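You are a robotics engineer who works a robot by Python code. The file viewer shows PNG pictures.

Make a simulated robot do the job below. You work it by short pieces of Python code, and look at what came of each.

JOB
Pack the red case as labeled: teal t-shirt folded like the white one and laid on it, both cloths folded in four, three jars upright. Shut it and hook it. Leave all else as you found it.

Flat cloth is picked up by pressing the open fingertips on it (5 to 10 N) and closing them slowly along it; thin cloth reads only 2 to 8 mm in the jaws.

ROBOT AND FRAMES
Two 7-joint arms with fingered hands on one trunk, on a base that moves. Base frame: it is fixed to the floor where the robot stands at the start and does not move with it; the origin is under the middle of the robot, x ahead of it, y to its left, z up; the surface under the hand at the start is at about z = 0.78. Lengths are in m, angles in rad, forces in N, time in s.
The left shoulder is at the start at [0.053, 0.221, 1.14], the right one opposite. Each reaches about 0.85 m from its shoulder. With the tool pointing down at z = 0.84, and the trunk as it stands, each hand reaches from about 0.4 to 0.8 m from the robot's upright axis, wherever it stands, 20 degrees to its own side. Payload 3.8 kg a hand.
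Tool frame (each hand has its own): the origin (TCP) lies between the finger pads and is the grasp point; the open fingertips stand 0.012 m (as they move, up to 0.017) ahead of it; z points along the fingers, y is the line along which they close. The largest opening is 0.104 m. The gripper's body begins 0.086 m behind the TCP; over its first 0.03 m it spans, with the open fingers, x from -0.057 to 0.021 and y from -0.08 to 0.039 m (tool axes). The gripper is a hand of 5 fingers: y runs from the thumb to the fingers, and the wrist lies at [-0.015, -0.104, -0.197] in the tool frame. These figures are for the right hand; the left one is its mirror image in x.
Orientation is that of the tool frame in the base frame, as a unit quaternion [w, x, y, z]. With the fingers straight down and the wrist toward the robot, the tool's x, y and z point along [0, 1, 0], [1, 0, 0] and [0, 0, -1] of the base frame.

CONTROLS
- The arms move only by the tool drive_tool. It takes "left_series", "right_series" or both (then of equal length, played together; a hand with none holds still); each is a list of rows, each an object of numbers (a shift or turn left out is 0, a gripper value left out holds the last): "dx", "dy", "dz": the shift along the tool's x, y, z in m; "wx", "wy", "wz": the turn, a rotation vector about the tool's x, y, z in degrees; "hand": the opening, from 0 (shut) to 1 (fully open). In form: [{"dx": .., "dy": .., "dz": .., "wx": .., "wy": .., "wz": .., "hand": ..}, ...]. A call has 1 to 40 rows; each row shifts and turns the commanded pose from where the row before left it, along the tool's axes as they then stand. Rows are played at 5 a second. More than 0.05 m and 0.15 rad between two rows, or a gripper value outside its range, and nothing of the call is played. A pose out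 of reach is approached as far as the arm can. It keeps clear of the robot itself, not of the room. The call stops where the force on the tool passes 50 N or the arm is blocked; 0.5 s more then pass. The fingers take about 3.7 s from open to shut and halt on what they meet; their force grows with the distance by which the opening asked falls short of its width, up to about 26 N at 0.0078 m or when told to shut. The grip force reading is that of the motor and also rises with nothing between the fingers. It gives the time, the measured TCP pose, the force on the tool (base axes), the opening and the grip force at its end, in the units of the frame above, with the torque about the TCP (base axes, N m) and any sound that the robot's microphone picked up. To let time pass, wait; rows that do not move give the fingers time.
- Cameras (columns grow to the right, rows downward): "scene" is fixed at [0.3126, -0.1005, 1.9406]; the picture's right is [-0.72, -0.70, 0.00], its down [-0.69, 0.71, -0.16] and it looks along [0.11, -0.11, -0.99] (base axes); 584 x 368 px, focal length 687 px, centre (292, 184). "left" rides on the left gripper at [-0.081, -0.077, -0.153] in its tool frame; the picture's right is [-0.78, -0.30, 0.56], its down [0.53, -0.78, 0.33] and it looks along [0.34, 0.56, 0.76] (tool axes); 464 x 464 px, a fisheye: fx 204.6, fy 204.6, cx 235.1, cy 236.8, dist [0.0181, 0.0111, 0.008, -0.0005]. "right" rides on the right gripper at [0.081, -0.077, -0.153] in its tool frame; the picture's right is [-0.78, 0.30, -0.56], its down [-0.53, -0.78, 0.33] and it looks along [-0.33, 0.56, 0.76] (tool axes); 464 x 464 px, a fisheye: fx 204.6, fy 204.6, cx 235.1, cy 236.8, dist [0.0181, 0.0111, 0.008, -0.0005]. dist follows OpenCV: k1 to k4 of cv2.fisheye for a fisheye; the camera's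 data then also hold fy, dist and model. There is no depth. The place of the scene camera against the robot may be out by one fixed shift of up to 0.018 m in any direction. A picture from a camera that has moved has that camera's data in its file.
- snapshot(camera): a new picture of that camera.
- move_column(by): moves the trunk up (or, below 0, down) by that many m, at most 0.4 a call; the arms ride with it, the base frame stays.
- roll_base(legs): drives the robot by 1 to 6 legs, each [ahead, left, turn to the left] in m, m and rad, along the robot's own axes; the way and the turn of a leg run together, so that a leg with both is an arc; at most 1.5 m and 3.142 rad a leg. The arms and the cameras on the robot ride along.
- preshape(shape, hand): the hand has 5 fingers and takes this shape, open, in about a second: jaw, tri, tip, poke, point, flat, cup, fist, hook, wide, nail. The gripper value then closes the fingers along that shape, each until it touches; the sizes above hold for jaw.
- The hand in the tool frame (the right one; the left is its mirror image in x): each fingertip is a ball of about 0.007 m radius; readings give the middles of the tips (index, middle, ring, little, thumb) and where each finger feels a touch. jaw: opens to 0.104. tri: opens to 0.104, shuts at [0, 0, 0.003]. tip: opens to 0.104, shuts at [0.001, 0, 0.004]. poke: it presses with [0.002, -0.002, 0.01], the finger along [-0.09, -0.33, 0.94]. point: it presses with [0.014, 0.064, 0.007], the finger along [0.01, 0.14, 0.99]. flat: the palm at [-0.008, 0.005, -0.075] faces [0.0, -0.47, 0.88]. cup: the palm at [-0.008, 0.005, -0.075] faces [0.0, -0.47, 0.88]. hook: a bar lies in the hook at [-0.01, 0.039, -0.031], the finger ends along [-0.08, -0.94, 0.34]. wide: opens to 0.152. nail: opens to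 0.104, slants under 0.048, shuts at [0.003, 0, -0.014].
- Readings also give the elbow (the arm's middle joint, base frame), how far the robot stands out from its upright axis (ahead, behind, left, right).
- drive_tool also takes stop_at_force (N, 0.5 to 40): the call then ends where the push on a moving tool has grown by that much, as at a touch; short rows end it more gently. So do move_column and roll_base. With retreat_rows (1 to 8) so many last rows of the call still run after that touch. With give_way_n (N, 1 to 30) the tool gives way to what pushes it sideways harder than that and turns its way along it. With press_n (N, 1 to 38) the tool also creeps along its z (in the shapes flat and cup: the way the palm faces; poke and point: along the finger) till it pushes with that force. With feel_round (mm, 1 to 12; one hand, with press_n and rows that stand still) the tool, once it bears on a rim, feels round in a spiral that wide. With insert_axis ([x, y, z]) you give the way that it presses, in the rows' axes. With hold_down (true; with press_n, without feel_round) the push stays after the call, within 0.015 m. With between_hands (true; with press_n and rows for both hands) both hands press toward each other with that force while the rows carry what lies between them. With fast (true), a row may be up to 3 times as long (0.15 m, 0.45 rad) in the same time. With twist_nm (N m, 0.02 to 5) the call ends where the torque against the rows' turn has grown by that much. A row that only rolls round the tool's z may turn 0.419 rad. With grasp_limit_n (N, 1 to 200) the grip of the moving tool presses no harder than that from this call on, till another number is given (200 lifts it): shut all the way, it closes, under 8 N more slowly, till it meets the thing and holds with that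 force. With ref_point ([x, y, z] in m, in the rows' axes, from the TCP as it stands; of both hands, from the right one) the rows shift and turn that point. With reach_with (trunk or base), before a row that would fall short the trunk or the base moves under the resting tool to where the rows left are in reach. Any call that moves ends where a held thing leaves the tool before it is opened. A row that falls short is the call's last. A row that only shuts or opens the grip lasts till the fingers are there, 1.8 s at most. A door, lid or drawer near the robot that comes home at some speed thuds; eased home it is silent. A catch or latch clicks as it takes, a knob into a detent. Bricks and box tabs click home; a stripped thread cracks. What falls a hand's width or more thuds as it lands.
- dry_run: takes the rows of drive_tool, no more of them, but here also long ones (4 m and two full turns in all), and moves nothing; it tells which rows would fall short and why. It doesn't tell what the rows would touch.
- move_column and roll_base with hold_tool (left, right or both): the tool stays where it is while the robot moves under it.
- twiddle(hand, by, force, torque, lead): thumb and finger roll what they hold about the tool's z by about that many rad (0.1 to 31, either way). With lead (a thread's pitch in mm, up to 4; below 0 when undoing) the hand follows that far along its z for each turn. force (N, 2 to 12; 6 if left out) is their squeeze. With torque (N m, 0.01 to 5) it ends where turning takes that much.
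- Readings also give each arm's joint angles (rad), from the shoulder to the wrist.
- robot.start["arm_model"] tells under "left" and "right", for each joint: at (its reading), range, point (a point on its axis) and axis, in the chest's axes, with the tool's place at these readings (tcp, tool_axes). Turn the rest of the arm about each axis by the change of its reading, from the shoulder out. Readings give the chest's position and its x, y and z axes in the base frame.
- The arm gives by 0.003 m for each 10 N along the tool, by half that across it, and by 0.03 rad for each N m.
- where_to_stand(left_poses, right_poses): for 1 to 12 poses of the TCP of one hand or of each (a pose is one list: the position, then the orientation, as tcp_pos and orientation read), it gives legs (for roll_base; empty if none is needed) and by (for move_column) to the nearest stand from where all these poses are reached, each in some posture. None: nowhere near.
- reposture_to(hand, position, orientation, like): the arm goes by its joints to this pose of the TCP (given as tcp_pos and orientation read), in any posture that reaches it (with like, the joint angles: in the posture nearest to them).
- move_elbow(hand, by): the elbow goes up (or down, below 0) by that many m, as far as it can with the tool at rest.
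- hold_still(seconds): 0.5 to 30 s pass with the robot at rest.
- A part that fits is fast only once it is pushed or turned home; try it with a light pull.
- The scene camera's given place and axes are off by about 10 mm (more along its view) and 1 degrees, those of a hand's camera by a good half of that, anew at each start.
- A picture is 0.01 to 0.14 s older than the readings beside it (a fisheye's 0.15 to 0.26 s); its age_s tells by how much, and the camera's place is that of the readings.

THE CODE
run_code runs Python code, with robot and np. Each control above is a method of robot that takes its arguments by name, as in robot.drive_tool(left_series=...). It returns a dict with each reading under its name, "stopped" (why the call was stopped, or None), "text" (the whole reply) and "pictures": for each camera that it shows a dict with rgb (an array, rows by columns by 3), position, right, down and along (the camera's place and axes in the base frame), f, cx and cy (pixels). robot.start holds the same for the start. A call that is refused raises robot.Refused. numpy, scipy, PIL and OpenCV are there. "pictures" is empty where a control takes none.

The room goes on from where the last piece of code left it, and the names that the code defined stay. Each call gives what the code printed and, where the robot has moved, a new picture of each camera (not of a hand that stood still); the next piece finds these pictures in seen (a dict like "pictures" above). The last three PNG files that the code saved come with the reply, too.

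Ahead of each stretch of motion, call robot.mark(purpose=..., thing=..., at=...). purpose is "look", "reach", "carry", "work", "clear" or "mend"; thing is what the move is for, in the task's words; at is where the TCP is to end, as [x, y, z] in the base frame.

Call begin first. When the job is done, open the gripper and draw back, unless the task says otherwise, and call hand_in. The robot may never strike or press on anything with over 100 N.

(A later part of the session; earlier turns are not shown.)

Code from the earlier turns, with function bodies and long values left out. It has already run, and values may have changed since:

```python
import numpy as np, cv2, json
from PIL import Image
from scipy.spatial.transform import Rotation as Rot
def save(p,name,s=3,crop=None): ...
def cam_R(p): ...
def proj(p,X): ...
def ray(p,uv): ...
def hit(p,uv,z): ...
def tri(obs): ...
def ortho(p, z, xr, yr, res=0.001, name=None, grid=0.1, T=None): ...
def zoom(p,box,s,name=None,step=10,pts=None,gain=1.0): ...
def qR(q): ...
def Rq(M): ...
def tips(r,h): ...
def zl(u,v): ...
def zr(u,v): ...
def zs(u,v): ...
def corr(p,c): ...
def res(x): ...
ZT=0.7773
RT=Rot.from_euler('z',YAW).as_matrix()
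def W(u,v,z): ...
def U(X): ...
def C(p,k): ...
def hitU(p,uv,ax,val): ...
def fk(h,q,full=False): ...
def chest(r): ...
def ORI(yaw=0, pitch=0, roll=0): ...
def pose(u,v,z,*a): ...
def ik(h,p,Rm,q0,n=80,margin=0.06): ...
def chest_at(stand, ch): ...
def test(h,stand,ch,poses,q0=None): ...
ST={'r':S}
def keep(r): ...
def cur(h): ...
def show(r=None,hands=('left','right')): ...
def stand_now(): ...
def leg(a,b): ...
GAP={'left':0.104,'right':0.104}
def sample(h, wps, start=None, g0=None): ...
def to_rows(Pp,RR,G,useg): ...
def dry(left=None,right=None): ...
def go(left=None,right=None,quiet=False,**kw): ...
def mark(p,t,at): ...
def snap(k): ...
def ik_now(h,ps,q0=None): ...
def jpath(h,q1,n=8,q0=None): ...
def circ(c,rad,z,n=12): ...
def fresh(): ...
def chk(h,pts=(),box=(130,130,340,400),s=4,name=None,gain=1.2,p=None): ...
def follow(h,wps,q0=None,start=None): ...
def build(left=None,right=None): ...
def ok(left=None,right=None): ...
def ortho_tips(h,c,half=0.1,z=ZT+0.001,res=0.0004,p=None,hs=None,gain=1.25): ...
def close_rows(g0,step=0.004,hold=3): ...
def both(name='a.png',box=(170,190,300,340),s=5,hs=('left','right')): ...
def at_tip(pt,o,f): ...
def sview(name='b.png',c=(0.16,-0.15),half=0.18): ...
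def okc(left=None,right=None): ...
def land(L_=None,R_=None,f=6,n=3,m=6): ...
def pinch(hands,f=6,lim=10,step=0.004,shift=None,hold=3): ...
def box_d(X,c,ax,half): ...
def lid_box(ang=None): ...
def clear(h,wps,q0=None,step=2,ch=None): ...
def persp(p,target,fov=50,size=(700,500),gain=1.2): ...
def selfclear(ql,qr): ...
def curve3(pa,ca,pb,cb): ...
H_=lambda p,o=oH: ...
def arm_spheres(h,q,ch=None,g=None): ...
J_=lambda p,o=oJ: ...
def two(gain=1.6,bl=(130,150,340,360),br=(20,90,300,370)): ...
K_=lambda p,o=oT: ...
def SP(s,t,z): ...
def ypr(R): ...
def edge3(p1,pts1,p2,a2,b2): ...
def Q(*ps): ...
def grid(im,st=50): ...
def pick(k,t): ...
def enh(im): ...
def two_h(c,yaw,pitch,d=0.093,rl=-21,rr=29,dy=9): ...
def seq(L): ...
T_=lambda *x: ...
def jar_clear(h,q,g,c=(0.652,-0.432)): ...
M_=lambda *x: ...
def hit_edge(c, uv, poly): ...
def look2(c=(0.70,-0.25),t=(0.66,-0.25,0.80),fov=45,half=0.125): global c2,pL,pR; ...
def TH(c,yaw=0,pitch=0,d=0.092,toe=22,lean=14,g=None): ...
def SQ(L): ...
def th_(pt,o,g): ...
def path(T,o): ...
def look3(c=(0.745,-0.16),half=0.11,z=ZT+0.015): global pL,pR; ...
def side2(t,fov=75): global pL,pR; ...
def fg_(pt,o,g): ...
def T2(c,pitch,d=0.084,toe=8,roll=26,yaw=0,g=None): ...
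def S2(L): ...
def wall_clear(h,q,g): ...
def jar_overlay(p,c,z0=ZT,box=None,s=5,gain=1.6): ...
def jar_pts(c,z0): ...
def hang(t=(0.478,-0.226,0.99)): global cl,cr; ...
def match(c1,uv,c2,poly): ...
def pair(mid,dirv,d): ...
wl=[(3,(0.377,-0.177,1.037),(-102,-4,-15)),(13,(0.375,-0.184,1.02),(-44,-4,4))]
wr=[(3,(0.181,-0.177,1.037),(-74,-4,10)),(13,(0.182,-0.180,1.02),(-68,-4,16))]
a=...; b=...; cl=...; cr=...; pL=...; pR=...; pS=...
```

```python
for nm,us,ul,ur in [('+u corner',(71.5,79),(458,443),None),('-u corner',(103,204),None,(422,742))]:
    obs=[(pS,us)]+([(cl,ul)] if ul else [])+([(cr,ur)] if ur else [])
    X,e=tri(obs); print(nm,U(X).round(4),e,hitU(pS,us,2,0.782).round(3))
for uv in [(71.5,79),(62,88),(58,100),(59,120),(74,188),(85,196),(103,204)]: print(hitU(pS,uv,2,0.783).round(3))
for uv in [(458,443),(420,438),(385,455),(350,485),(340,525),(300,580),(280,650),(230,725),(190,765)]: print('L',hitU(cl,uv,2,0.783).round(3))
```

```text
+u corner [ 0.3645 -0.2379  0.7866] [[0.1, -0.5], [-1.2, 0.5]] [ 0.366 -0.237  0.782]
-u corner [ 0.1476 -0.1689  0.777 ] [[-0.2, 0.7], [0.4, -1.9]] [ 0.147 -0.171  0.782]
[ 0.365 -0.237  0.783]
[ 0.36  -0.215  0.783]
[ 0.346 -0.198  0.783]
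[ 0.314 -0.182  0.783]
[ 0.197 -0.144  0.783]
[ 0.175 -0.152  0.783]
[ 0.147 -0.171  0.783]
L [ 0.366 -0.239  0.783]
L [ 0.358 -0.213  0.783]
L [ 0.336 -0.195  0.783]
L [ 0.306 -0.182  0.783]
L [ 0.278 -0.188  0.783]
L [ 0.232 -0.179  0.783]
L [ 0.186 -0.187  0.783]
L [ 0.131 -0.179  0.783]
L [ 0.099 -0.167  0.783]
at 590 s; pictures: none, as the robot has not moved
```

```python
def LR(n,v,z,oL_,oR_,uL=0.377,uR=0.182): return (n,(uL,v-0.003,z),oL_),(n,(uR,v,z),oR_)
K=[LR(3,-0.205,1.04,(-44,-4,4),(-68,-4,16)),LR(9,-0.262,1.038,(-44,0,6),(-70,4,15)),LR(12,-0.256,1.018,(-44,3,6),(-70,10,15)),LR(18,-0.208,0.966,(-46,5,6),(-70,12,15)),LR(24,-0.158,0.91,(-50,3,4),(-70,8,15))]
wl=[k[0] for k in K]; wr=[k[1] for k in K]
a=follow('left',wl); b=follow('right',wr)
for i in range(0,25,3): print(i,a[i][0].round(2),round(a[i][1],3),b[i][0].round(2),round(b[i][1],3),selfclear(a[i][0],b[i][0]))
print(ok(wl,wr))
```

```text
0 [ 2.02  0.51 -1.6   2.03  1.46 -1.99  2.22] 0.0 [ 1.39  1.16 -0.98  2.29  1.46 -1.28  0.81] 0.0 (np.float64(0.05), 'wrist', 'cam')
3 [ 2.05  0.5  -1.6   1.94  1.45 -1.98  2.12] 0.0 [ 1.44  1.09 -0.97  2.18  1.49 -1.33  0.77] 0.0 (np.float64(0.052), 'wrist', 'cam')
6 [ 2.05  0.45 -1.63  1.81  1.39 -1.96  2.03] 0.0 [ 1.43  1.04 -0.99  2.09  1.43 -1.28  0.73] 0.0 (np.float64(0.05), 'wrist', 'cam')
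9 [ 2.05  0.4  -1.67  1.72  1.34 -1.95  1.97] 0.0 [ 1.41  1.05 -0.99  2.09  1.34 -1.2   0.73] 0.0 (np.float64(0.047), 'wrist', 'cam')
12 [ 2.03  0.39 -1.71  1.78  1.3  -1.95  2.04] 0.0 [ 1.32  1.14 -1.    2.2   1.23 -1.03  0.77] 0.0 (np.float64(0.051), 'wrist', 'cam')
15 [ 2.01  0.41 -1.73  1.88  1.28 -1.95  2.12] 0.0 [ 1.25  1.22 -1.02  2.29  1.14 -0.95  0.83] 0.0 (np.float64(0.05), 'wrist', 'cam')
18 [ 1.97  0.42 -1.76  2.    1.26 -1.96  2.23] 0.0 [ 1.17  1.31 -1.05  2.4   1.02 -0.87  0.91] 0.0 (np.float64(0.05), 'wrist', 'cam')
21 [ 1.92  0.44 -1.8   2.13  1.21 -1.92  2.32] 0.0 [ 1.09  1.36 -1.1   2.48  0.92 -0.83  0.98] 0.0 (np.float64(0.052), 'wrist', 'cam')
24 [ 1.89  0.46 -1.83  2.2   1.17 -1.9   2.38] 0.0 [ 1.04  1.39 -1.13  2.49  0.85 -0.82  1.02] 0.014 (np.float64(0.057), 'wrist', 'cam')
True
at 591 s; pictures: scene
```

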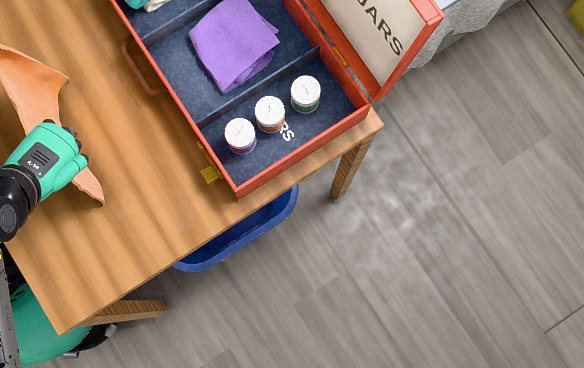

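```python
K=[LR(3,-0.205,1.04,(-44,-4,4),(-68,-4,16)),LR(9,-0.262,1.038,(-44,0,6),(-70,4,15)),LR(13,-0.256,1.018,(-44,3,6),(-70,8,15)),LR(20,-0.208,0.968,(-46,4,6),(-70,4,15)),LR(27,-0.158,0.915,(-50,0,4),(-70,-5,15))]
wl=[k[0] for k in K]; wr=[k[1] for k in K]
b=follow('right',wr); print(max(x[0][3] for x in b),max(x[1] for x in b))
mark('work','orange cloth',wr[-1][1])
r=go(wl,wr)
def views(c=(0.28,-0.2),half=0.17,z=ZT+0.004):
    global pS,pL,pR
    pS=snap('scene'); pL=snap('left'); pR=snap('right')
    Image.fromarray(np.hstack([ortho_tips(k,c,half=half,p=p,res=half/310,gain=g,z=z,hs=['left','right']) for k,p,g in(('scene',pS,1.0),('right',pR,1.6),('left',pL,1.3))])).save('a.png')
views()
```

```text
2.3971985593218927 1.1353646117523448e-07
left [ 0.3774 -0.1612  0.9147] [-50.1  -0.2   3.9] F [-0.1  0.2 -0.5] gap 0.0039 gf 7.8 q [ 2.17  0.41 -2.03  2.2   1.37 -1.64  2.4 ]
right [ 0.1826 -0.1568  0.915 ] [-70.2  -5.2  15.5] F [0.8 0.3 0.1] gap 0.0067 gf 7.5 q [ 1.17  1.25 -1.12  2.4   1.17 -1.09  0.91]
at 597 s; pictures: scene, right, left, a.png
```

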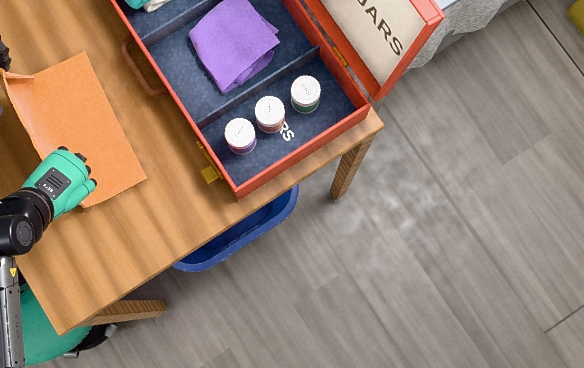

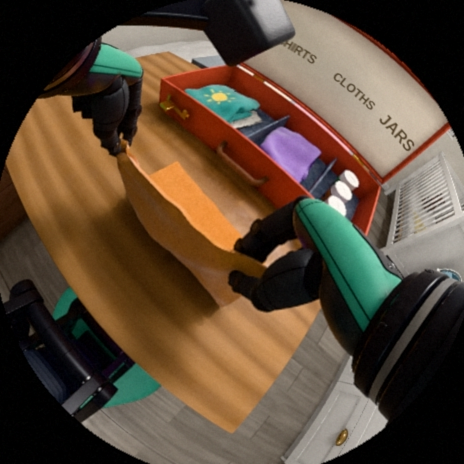

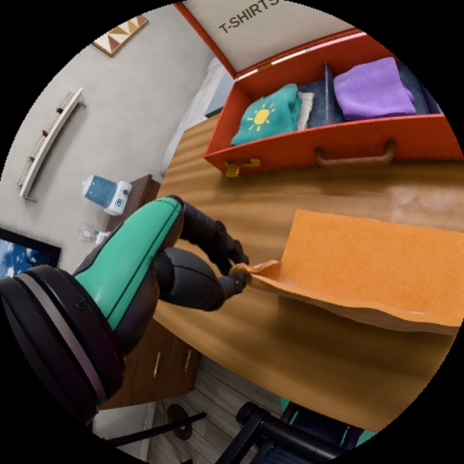

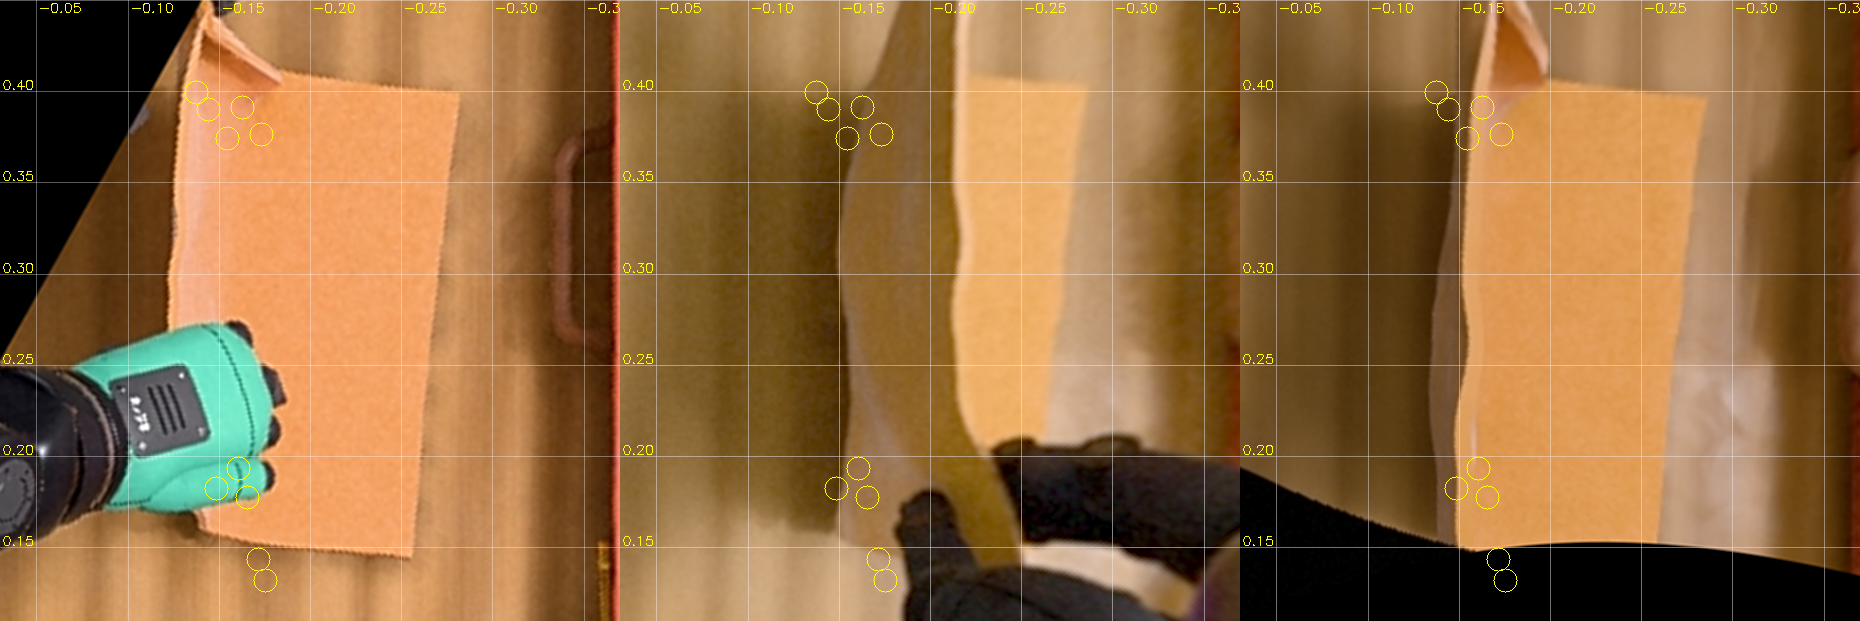

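```python
print(r['left_fingertips'])
b_,cl=persp(pL,(0.37,-0.165,0.90),fov=40,size=(700,700),gain=1.4); c_,cr=persp(pR,(0.37,-0.165,0.90),fov=25,size=(700,700),gain=1.7)
Image.fromarray(np.hstack([b_,c_])).save('a.png')
def RU(al,o): return RT@Rot.from_euler('x',al,degrees=True).as_matrix()@RT.T@ORI(*o)
print((RT.T@RU(30,(-40,0,4)))[:,2].round(2))
wl=[(6,(0.378,-0.206,0.886),RU(12,(-46,0,4))),(12,(0.378,-0.243,0.846),RU(24,(-42,0,4))),(16,(0.377,-0.260,0.822),RU(30,(-40,0,4)))]
wr=[(6,(0.179,-0.192,0.886),(-74,-15,17)),(12,(0.176,-0.222,0.844),(-80,-26,19)),(16,(0.175,-0.237,0.818),(-84,-32,20))]
a=follow('left',wl); b=follow('right',wr)
for i in range(0,17,4): print(i,a[i][0].round(2),round(a[i][1],3),b[i][0].round(2),round(b[i][1],3),selfclear(a[i][0],b[i][0]),wall_clear('left',a[i][0],0.01)[0])
print(ok(wl,wr))
```

```text
[[-0.009, 0.0087, 0.0037], [0.0092, 0.0099, 0.0018], [0.0251, -0.005, -0.0644], [0.0367, -0.0043, -0.0707], [0.0012, -0.0071, 0.0023]]
[ 0.04  0.55 -0.84]
0 [ 2.16  0.41 -2.03  2.19  1.37 -1.64  2.4 ] 0.0 [ 1.17  1.24 -1.12  2.4   1.17 -1.09  0.91] 0.0 (np.float64(0.042), 'wrist', 'cam') (0.183, 'front')
4 [ 2.1   0.39 -2.04  2.01  1.44 -1.61  2.25] 0.0 [ 1.18  1.15 -1.14  2.26  1.22 -1.15  0.89] 0.0 (np.float64(0.036), 'wrist', 'cam') (0.145, 'front')
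8 [ 2.01  0.33 -2.05  1.74  1.53 -1.6   2.05] 0.0 [ 1.19  1.03 -1.17  2.07  1.28 -1.22  0.88] 0.0 (np.float64(0.032), 'wrist', 'cam') (0.099, 'front')
12 [ 1.9   0.24 -2.05  1.47  1.6  -1.62  1.88] 0.0 [ 1.19  0.93 -1.19  1.88  1.32 -1.27  0.87] 0.0 (np.float64(0.031), 'wrist', 'cam') (0.064, 'front')
16 [ 1.8   0.15 -2.06  1.22  1.65 -1.66  1.74] 0.0 [ 1.18  0.85 -1.21  1.72  1.36 -1.29  0.88] 0.0 (np.float64(0.03), 'wrist', 'cam') (0.036, 'front')
True
at 597 s; pictures: scene, a.png
```

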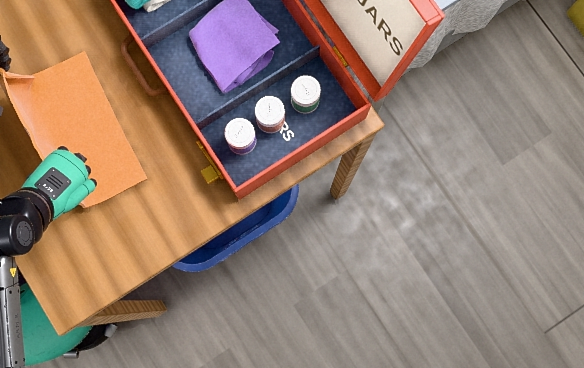

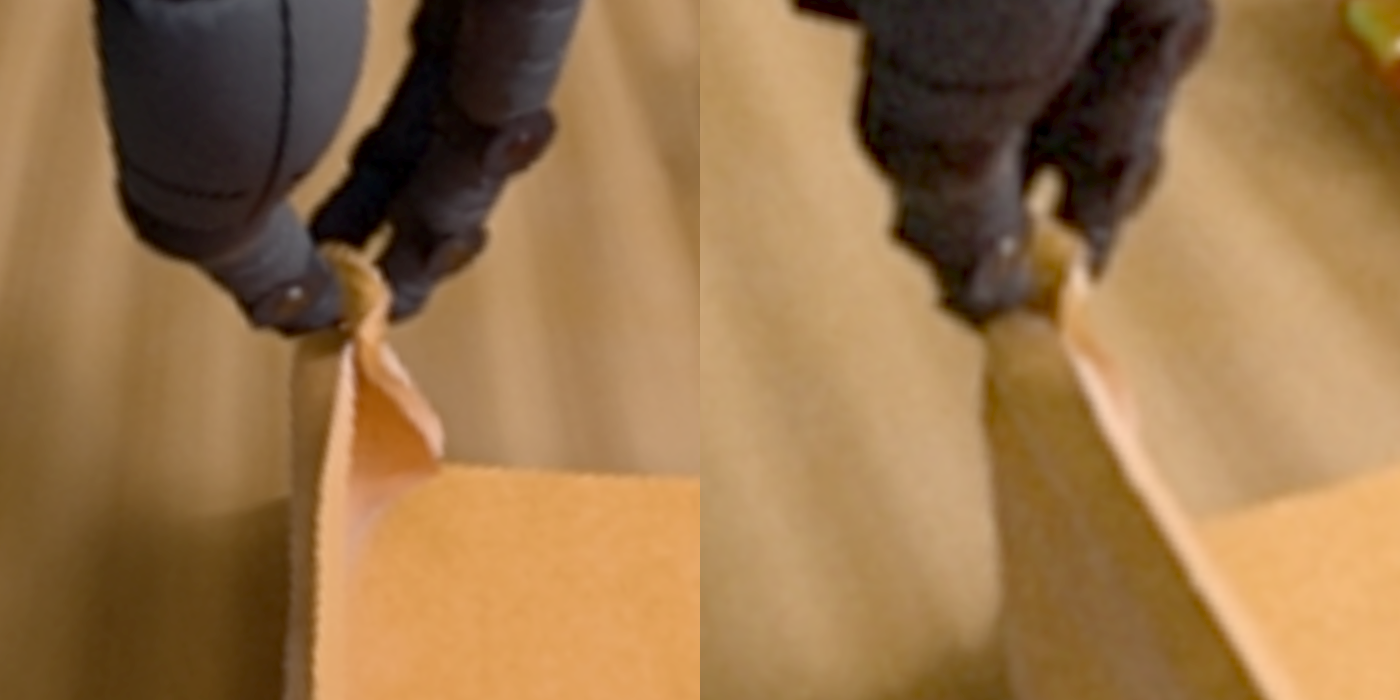

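```python
mark('work','orange cloth',wr[-1][1])
r=go(wl,wr)
views()
```

```text
left [ 0.3768 -0.2596  0.8215] [-36.2 -18.5  27.6] F [ 0.1  0.9 -0.1] gap 0.0036 gf 7.8 q [ 1.79  0.15 -2.05  1.22  1.63 -1.66  1.74]
right [ 0.175  -0.2378  0.8188] [-83.6 -31.8  20.1] F [1.8 0.2 0.3] gap 0.0067 gf 7.1 q [ 1.18  0.85 -1.22  1.72  1.36 -1.29  0.87]
at 600 s; pictures: scene, right, left, a.png
```

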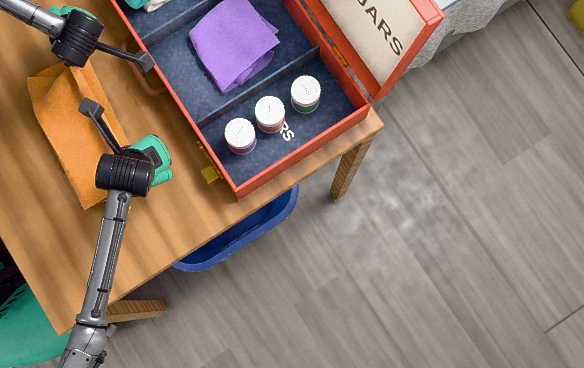

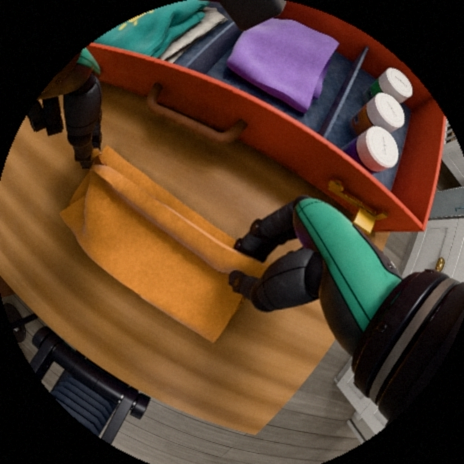

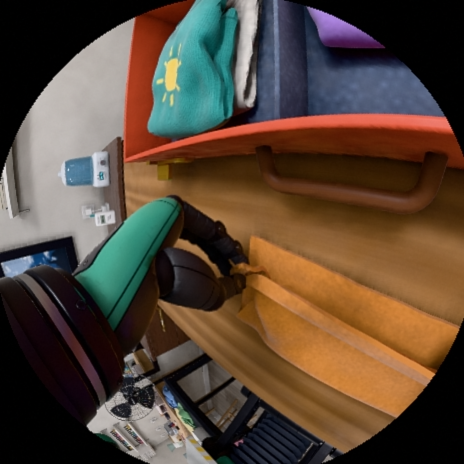

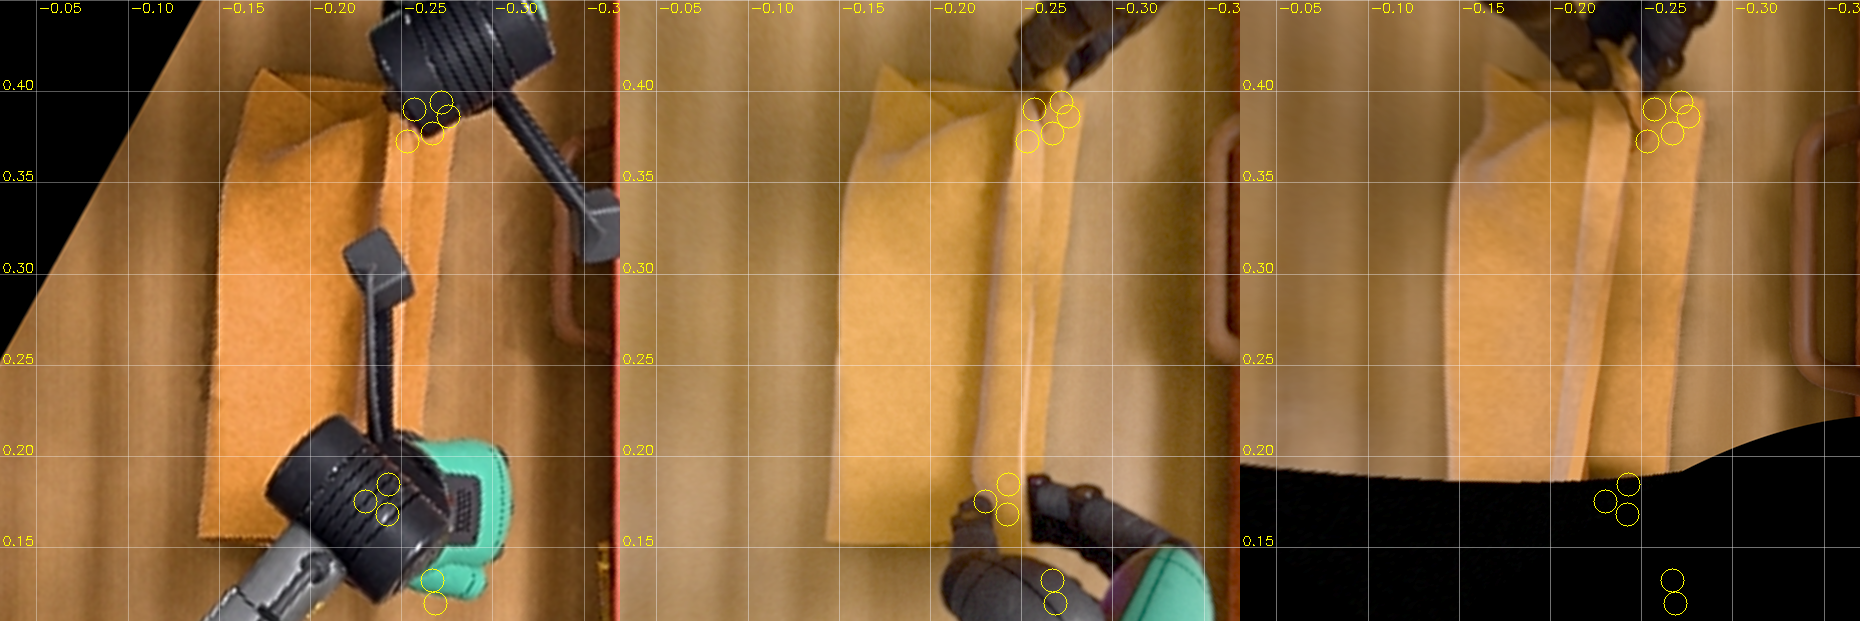

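```python
GAP['left']=0.0
wl=[(1,(0.378,-0.262,0.820),None,0.006),(5,(0.381,-0.264,0.822),None,0.034),(10,(0.425,-0.272,0.848),RU(24,(-46,0,0)),0.04),(17,(0.47,-0.24,0.91),(-70,-5,-5),0.045)]
a=follow('left',wl); qr=np.array(ST['r']['right_joint angles'])
print([(selfclear(a[i][0],qr)[0],wall_clear('left',a[i][0],0.04)[0][0]) for i in range(0,18,2)],a[-1][0].round(2))
if ok(wl,None):
    mark('clear','orange cloth',wl[-1][1])
    r=go(wl,None)
    views()
```

```text
[(np.float64(0.03), 0.036), (np.float64(0.032), 0.033), (np.float64(0.034), 0.033), (np.float64(0.04), 0.033), (np.float64(0.063), 0.03), (np.float64(0.075), 0.03), (np.float64(0.073), 0.046), (np.float64(0.099), 0.072), (np.float64(0.135), 0.094)] [ 2.16  0.96 -2.13  2.2   1.07 -1.22  1.74]
left [ 0.4699 -0.2402  0.9112] [-69.8  -5.3  -4.8] F [ 0.9  0.3 -0.8] gap 0.0445 gf 0.0 q [ 2.18  0.96 -2.14  2.2   1.09 -1.22  1.74]
at 605 s; pictures: scene, left, a.png
```

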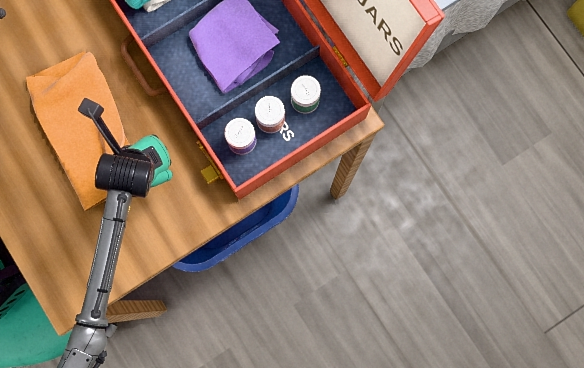

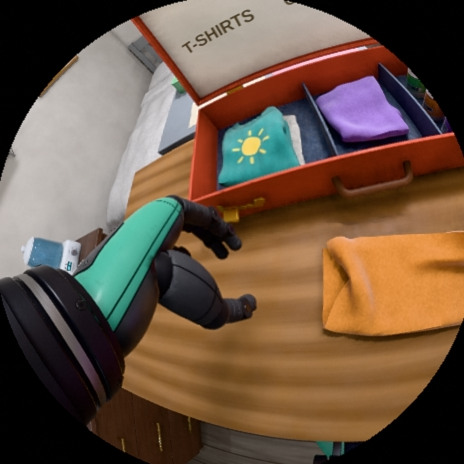

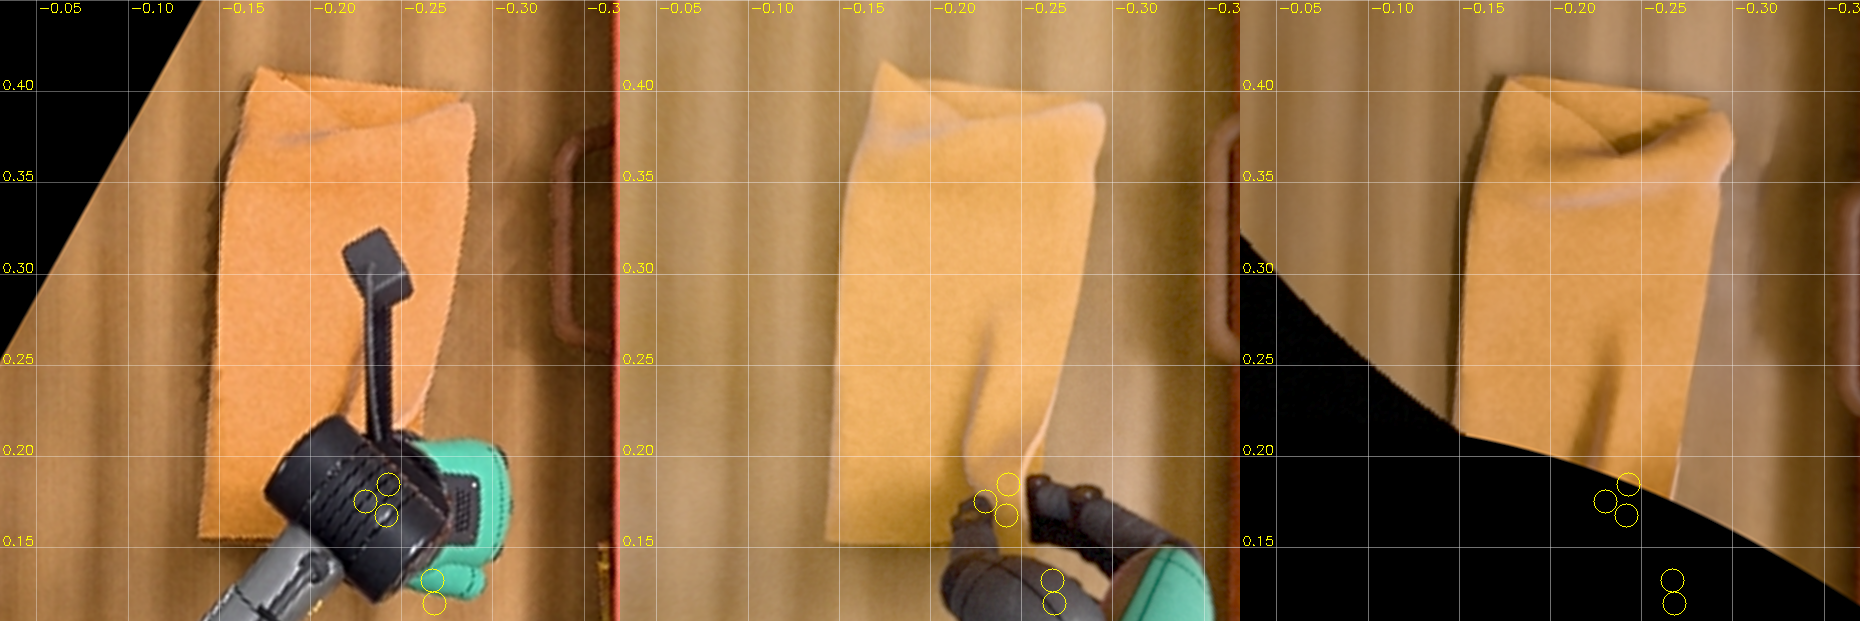

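```python
b_,cl=persp(pL,(0.385,-0.23,0.79),fov=36,size=(850,700),gain=1.4); c_,cr=persp(pR,(0.385,-0.23,0.79),fov=32,size=(850,700),gain=1.7)
Image.fromarray(np.hstack([grid(b_),grid(c_)])).save('a.png'); print(U(pL['position']),U(pR['position']))
```

```text
[ 0.3863 -0.2041  1.0738] [ 0.2039 -0.259   1.0034]
at 605 s; pictures: a.png
```

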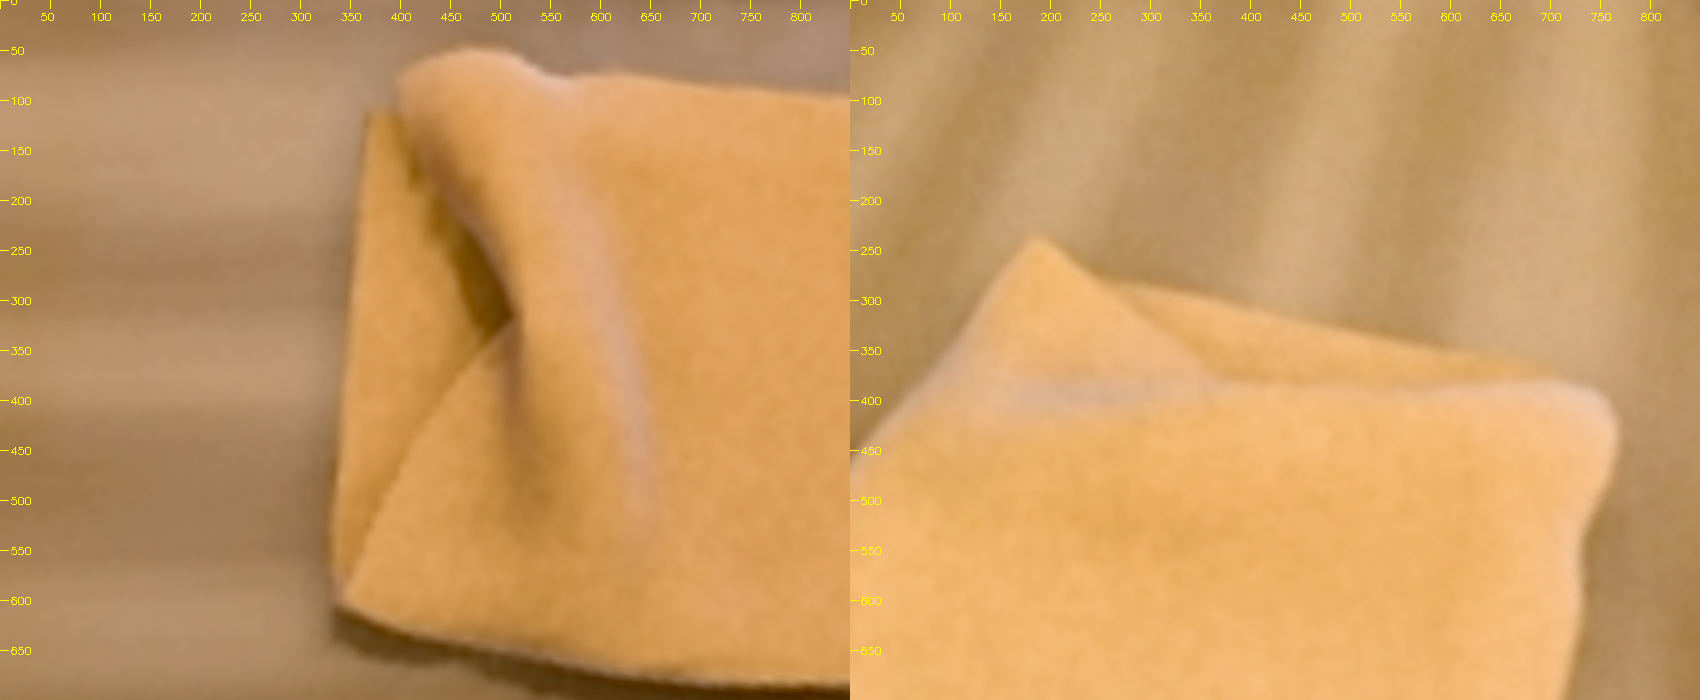

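```python
GAP['right']=0.0
oP=(-6,0,0)
wr=[(3,(0.174,-0.243,0.806),(-86,-40,20),0.0),(4,None,None,0.009),(7,(0.173,-0.246,0.809),(-86,-40,20),0.028),(12,(0.150,-0.278,0.828),(-84,-36,18),0.03),(16,(0.165,-0.268,0.875),(-68,-22,12),0.04),(27,(0.268,-0.214,0.862),(-10,-2,1),0.046),(30,(0.277,-0.21,0.835),oP,0.046)]
b=follow('right',wr); ql=np.array(ST['r']['left_joint angles'])
for i in range(0,31,3): print(i,b[i][0].round(2),round(b[i][1],3),selfclear(ql,b[i][0]),wall_clear('right',b[i][0],0.03)[0])
if ok(None,wr):
    mark('reach','orange cloth',(0.277,-0.21,0.79))
    r=go(None,wr)
    views()
```

```text
0 [ 1.19  0.85 -1.22  1.72  1.36 -1.29  0.88] 0.0 (np.float64(0.141), 'cam', 'cam') (0.054, 'front')
3 [ 1.2   0.76 -1.23  1.55  1.44 -1.38  0.85] 0.0 (np.float64(0.161), 'cam', 'cam') (0.041, 'front')
6 [ 1.21  0.76 -1.23  1.55  1.44 -1.38  0.85] 0.0 (np.float64(0.162), 'cam', 'cam') (0.04, 'front')
9 [ 1.23  0.75 -1.23  1.5   1.45 -1.4   0.8 ] 0.0 (np.float64(0.17), 'cam', 'cam') (0.026, 'front')
12 [ 1.27  0.75 -1.22  1.46  1.44 -1.41  0.72] 0.0 (np.float64(0.176), 'cam', 'cam') (0.013, 'front')
15 [ 1.32  0.81 -1.2   1.65  1.38 -1.38  0.6 ] 0.0 (np.float64(0.13), 'cam', 'cam') (0.019, 'front')
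18 [ 1.3   0.83 -1.2   1.76  1.37 -1.29  0.36] 0.0 (np.float64(0.116), 'cam', 'cam') (0.035, 'front')
21 [ 1.26  0.82 -1.19  1.83  1.41 -1.2   0.06] 0.0 (np.float64(0.123), 'cam', 'cam') (0.055, 'front')
24 [ 1.24  0.78 -1.2   1.87  1.44 -1.14 -0.21] 0.0 (np.float64(0.13), 'cam', 'palm') (0.077, 'front')
27 [ 1.22  0.75 -1.21  1.88  1.47 -1.11 -0.39] 0.0 (np.float64(0.114), 'cam', 'palm') (0.093, 'front')
30 [ 1.16  0.73 -1.23  1.85  1.47 -1.05 -0.5 ] 0.0 (np.float64(0.125), 'finger', 'finger') (0.097, 'front')
right [ 0.2768 -0.2105  0.8344] [-6.3 -0.1  0.1] F [0.6 0.4 0.3] gap 0.0437 gf 0.0 q [ 1.17  0.73 -1.24  1.85  1.47 -1.04 -0.5 ]
at 611 s; pictures: scene, right, a.png
```

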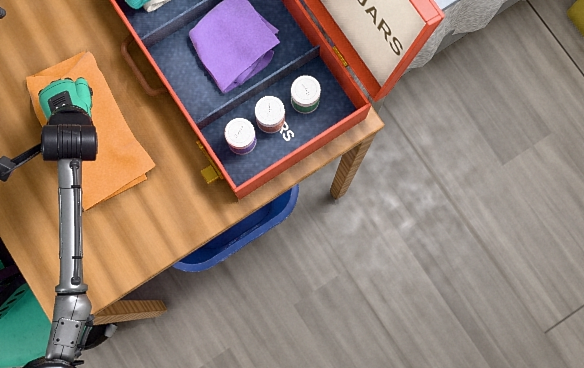

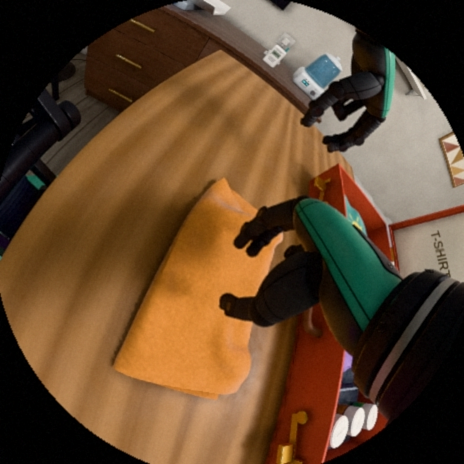

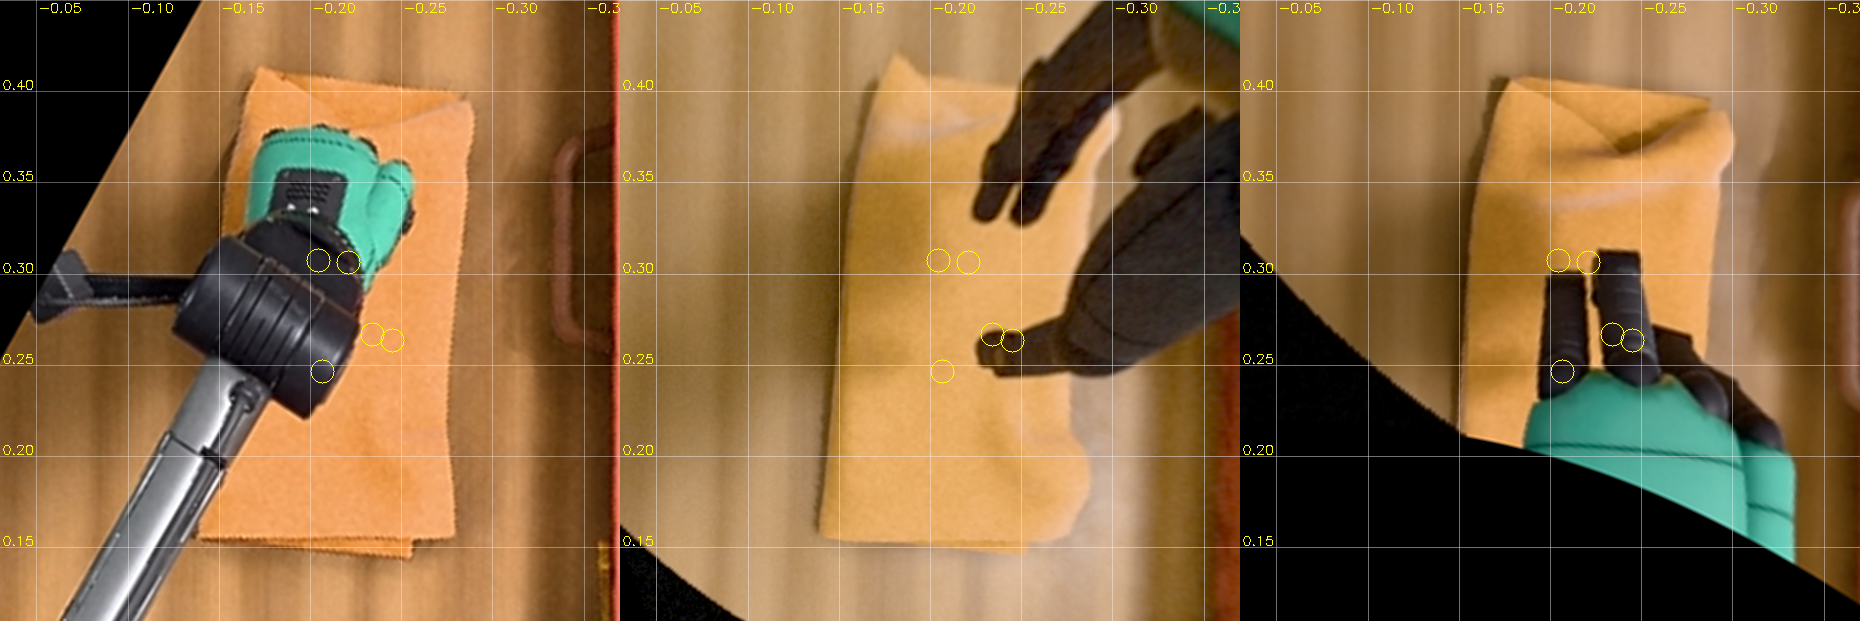

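```python
mark('reach','orange cloth',(0.278,-0.211,0.79))
r=land(R_=(0.2785,-0.211,0.797),f=7,n=4,m=5)
r=pinch(['right'],f=7,lim=10)
views()
```

```text
right [ 0.2794 -0.2108  0.792 ] [-6.3 -0.   0. ] F [-0.5  0.8  6.5] gap 0.0465 gf 0.1 q [ 1.1   0.71 -1.27  1.78  1.42 -0.98 -0.55]
right [ 0.2808 -0.2109  0.7915] [-6.3  0.2 -0.1] F [1.7 0.6 7.3] gap 0.0143 gf 10.4 q [ 1.1   0.7  -1.27  1.78  1.42 -0.98 -0.55]
right tips [0.008, 0.0143, 0.0027] [-0.0093, 0.0135, 0.0036] [0.0006, -0.0094, 0.0012]
at 618 s; pictures: scene, right, a.png
```

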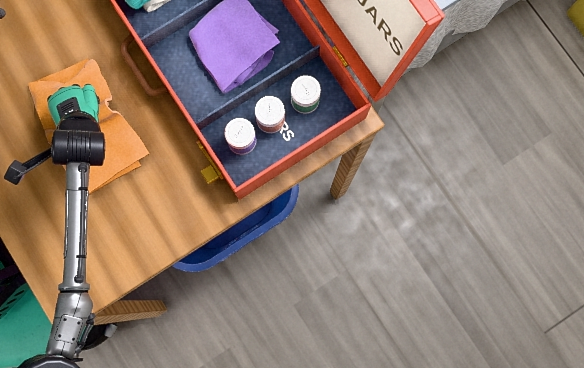

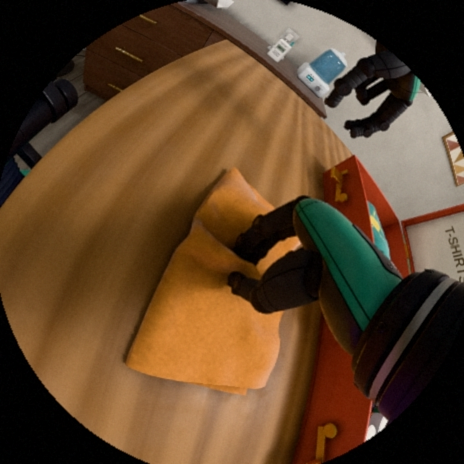

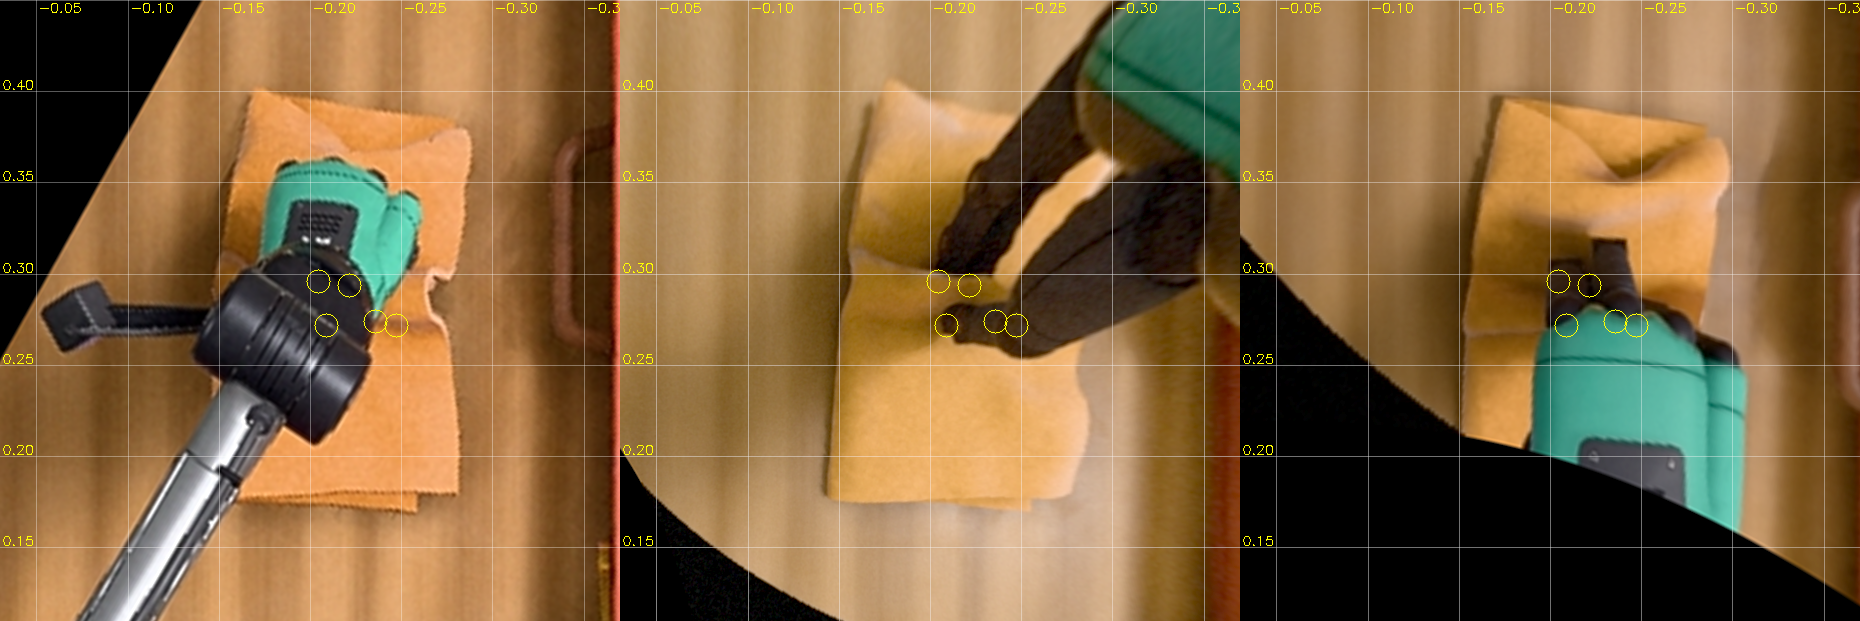

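```python
mark('carry','orange cloth',(0.275,-0.235,0.99))
r=go(None,[(2,(0.281,-0.211,0.803),oP),(11,(0.281,-0.211,0.915),oP),(20,(0.275,-0.235,0.99),(-45,2,0))])
pS=snap('scene'); pL=snap('left'); pR=snap('right')
t=(0.275,-0.235,0.94)
Image.fromarray(np.hstack([persp(pR,t,fov=60,size=(650,700),gain=1.6)[0],persp(pS,t,fov=14,size=(650,700),gain=1.0)[0],cv2.resize(pL['rgb'],(700,700))])).save('a.png')
```

```text
right [ 0.2727 -0.2364  0.9855] [-44.8   1.6  -0.1] F [ 0.9  1.  -0.3] gap 0.014 gf 10.4 q [ 1.41  0.76 -1.12  2.07  1.19 -1.27  0.45]
at 623 s; pictures: scene, right, a.png
```

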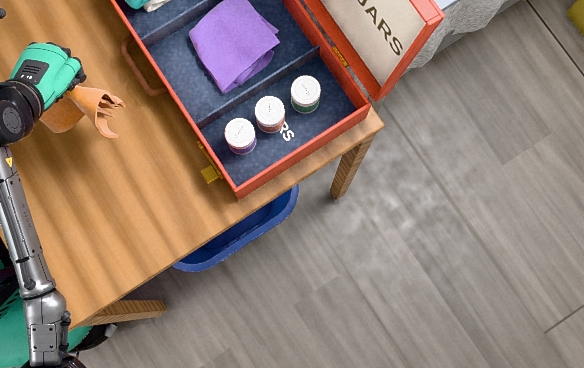

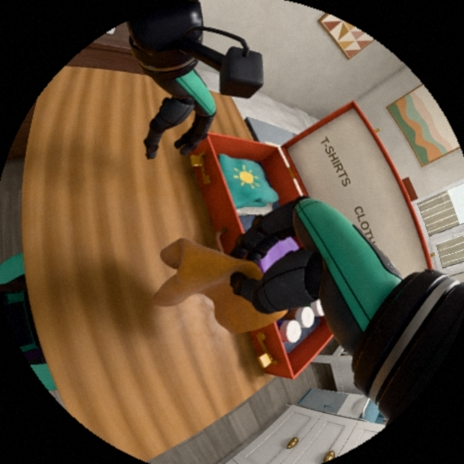

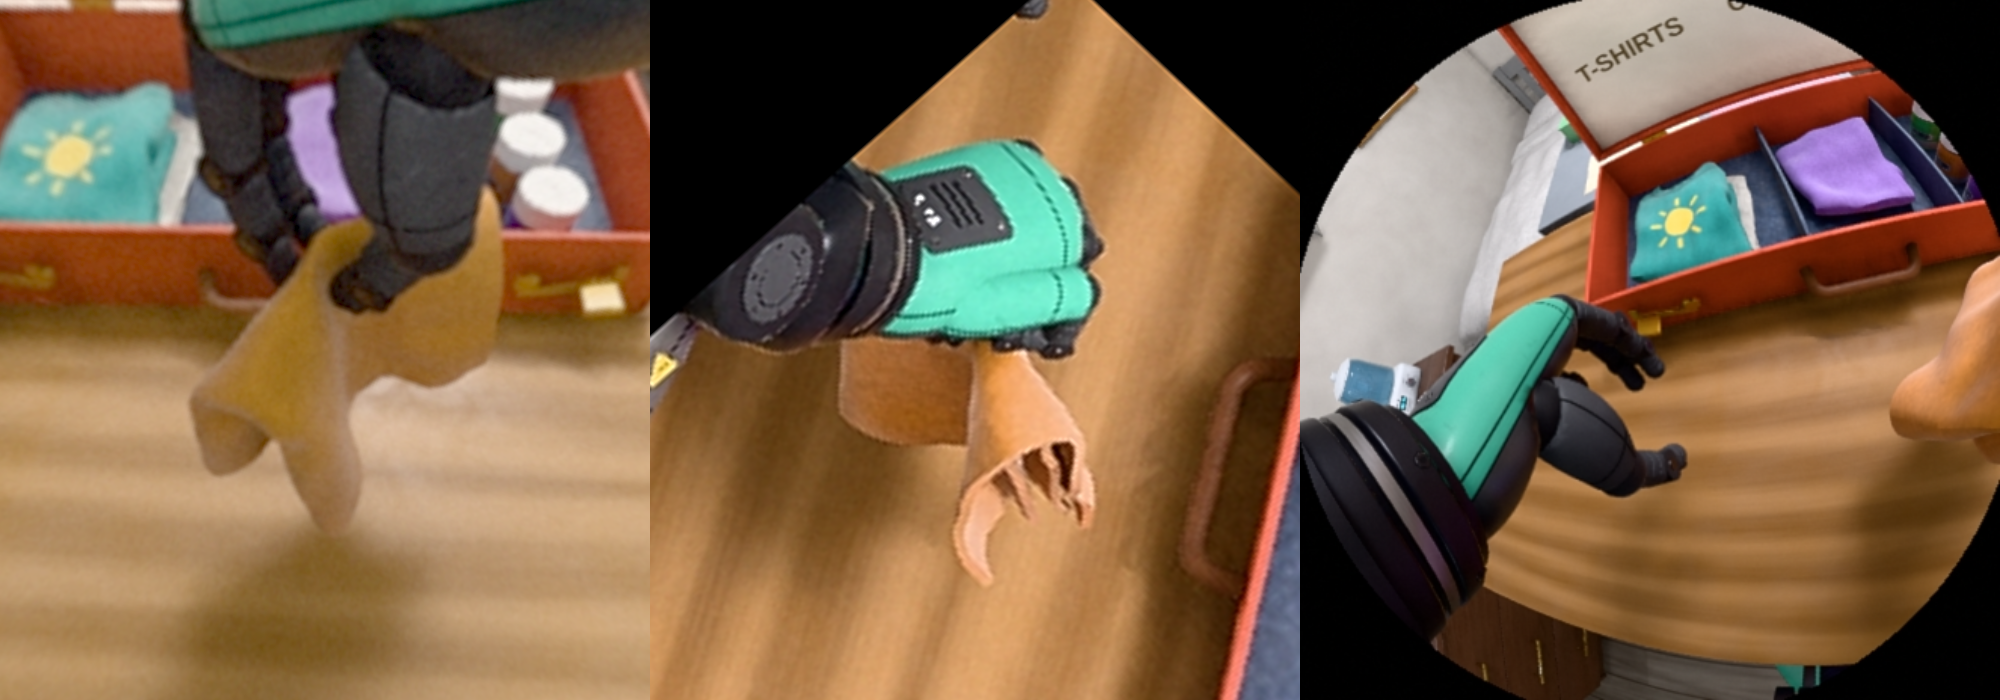

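```python
wr=[(10,(0.255,-0.24,0.99),(-82,2,18))]
wl=[(10,(0.40,-0.24,0.975),(-98,0,-42),0.05)]
a=follow('left',wl+[(16,(0.31,-0.24,0.975),None,None)]); b=follow('right',wr)
for i in (0,3,6,10,16): print(i,a[i][0].round(2),round(a[i][1],3),b[min(i,10)][0].round(2),selfclear(a[i][0],b[min(i,10)][0]))
if min(selfclear(a[i][0],b[i][0])[0] for i in range(11))>0.025 and ok(wl,wr):
    mark('mend','orange cloth',wl[-1][1])
    r=go(wl,wr)
    pS=snap('scene'); pL=snap('left'); pR=snap('right')
    def v3(t=(0.27,-0.24,0.94),fr=60,fl=50,fs=13):
        global cr,cl,cs
        a,cr=persp(pR,t,fov=fr,size=(650,700),gain=1.6); b,cs=persp(pS,t,fov=fs,size=(650,700),gain=1.0); c,cl=persp(pL,t,fov=fl,size=(650,700),gain=1.3)
        Image.fromarray(np.hstack([grid(a),grid(b),grid(c)])).save('a.png')
    v3()
```

```text
0 [ 2.18  0.96 -2.14  2.2   1.09 -1.22  1.73] 0.0 [ 1.41  0.76 -1.12  2.07  1.19 -1.27  0.45] (np.float64(0.058), 'cam', 'finger')
3 [ 2.19  1.08 -2.13  2.23  1.1  -1.06  1.63] 0.0 [ 1.39  0.78 -1.11  2.1   1.14 -1.27  0.61] (np.float64(0.094), 'cam', 'cam')
6 [ 2.17  1.25 -2.1   2.23  1.26 -0.73  1.34] 0.0 [ 1.35  0.83 -1.08  2.16  1.05 -1.29  0.94] (np.float64(0.116), 'cam', 'cam')
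10 [ 2.11  1.25 -2.08  2.18  1.53 -0.45  1.05] 0.0 [ 1.31  0.85 -1.06  2.2   0.98 -1.33  1.2 ] (np.float64(0.105), 'finger', 'finger')
16 [ 2.03  0.97 -2.    2.17  1.1  -0.48  1.63] 0.0 [ 1.31  0.85 -1.06  2.2   0.98 -1.33  1.2 ] (np.float64(0.021), 'finger', 'finger')
left [ 0.4    -0.2394  0.9755] [-98.2   0.3 -41.9] F [ 2.3  0.4 -2. ] gap 0.0493 gf 0.0 q [ 2.1   1.25 -2.08  2.18  1.53 -0.45  1.05]
right [ 0.2556 -0.2402  0.9906] [-82.2   1.9  18.3] F [ 0.1  0.3 -0.2] gap 0.014 gf 10.1 q [ 1.32  0.85 -1.06  2.2   0.98 -1.32  1.21]
at 626 s; pictures: scene, right, left, a.png
```

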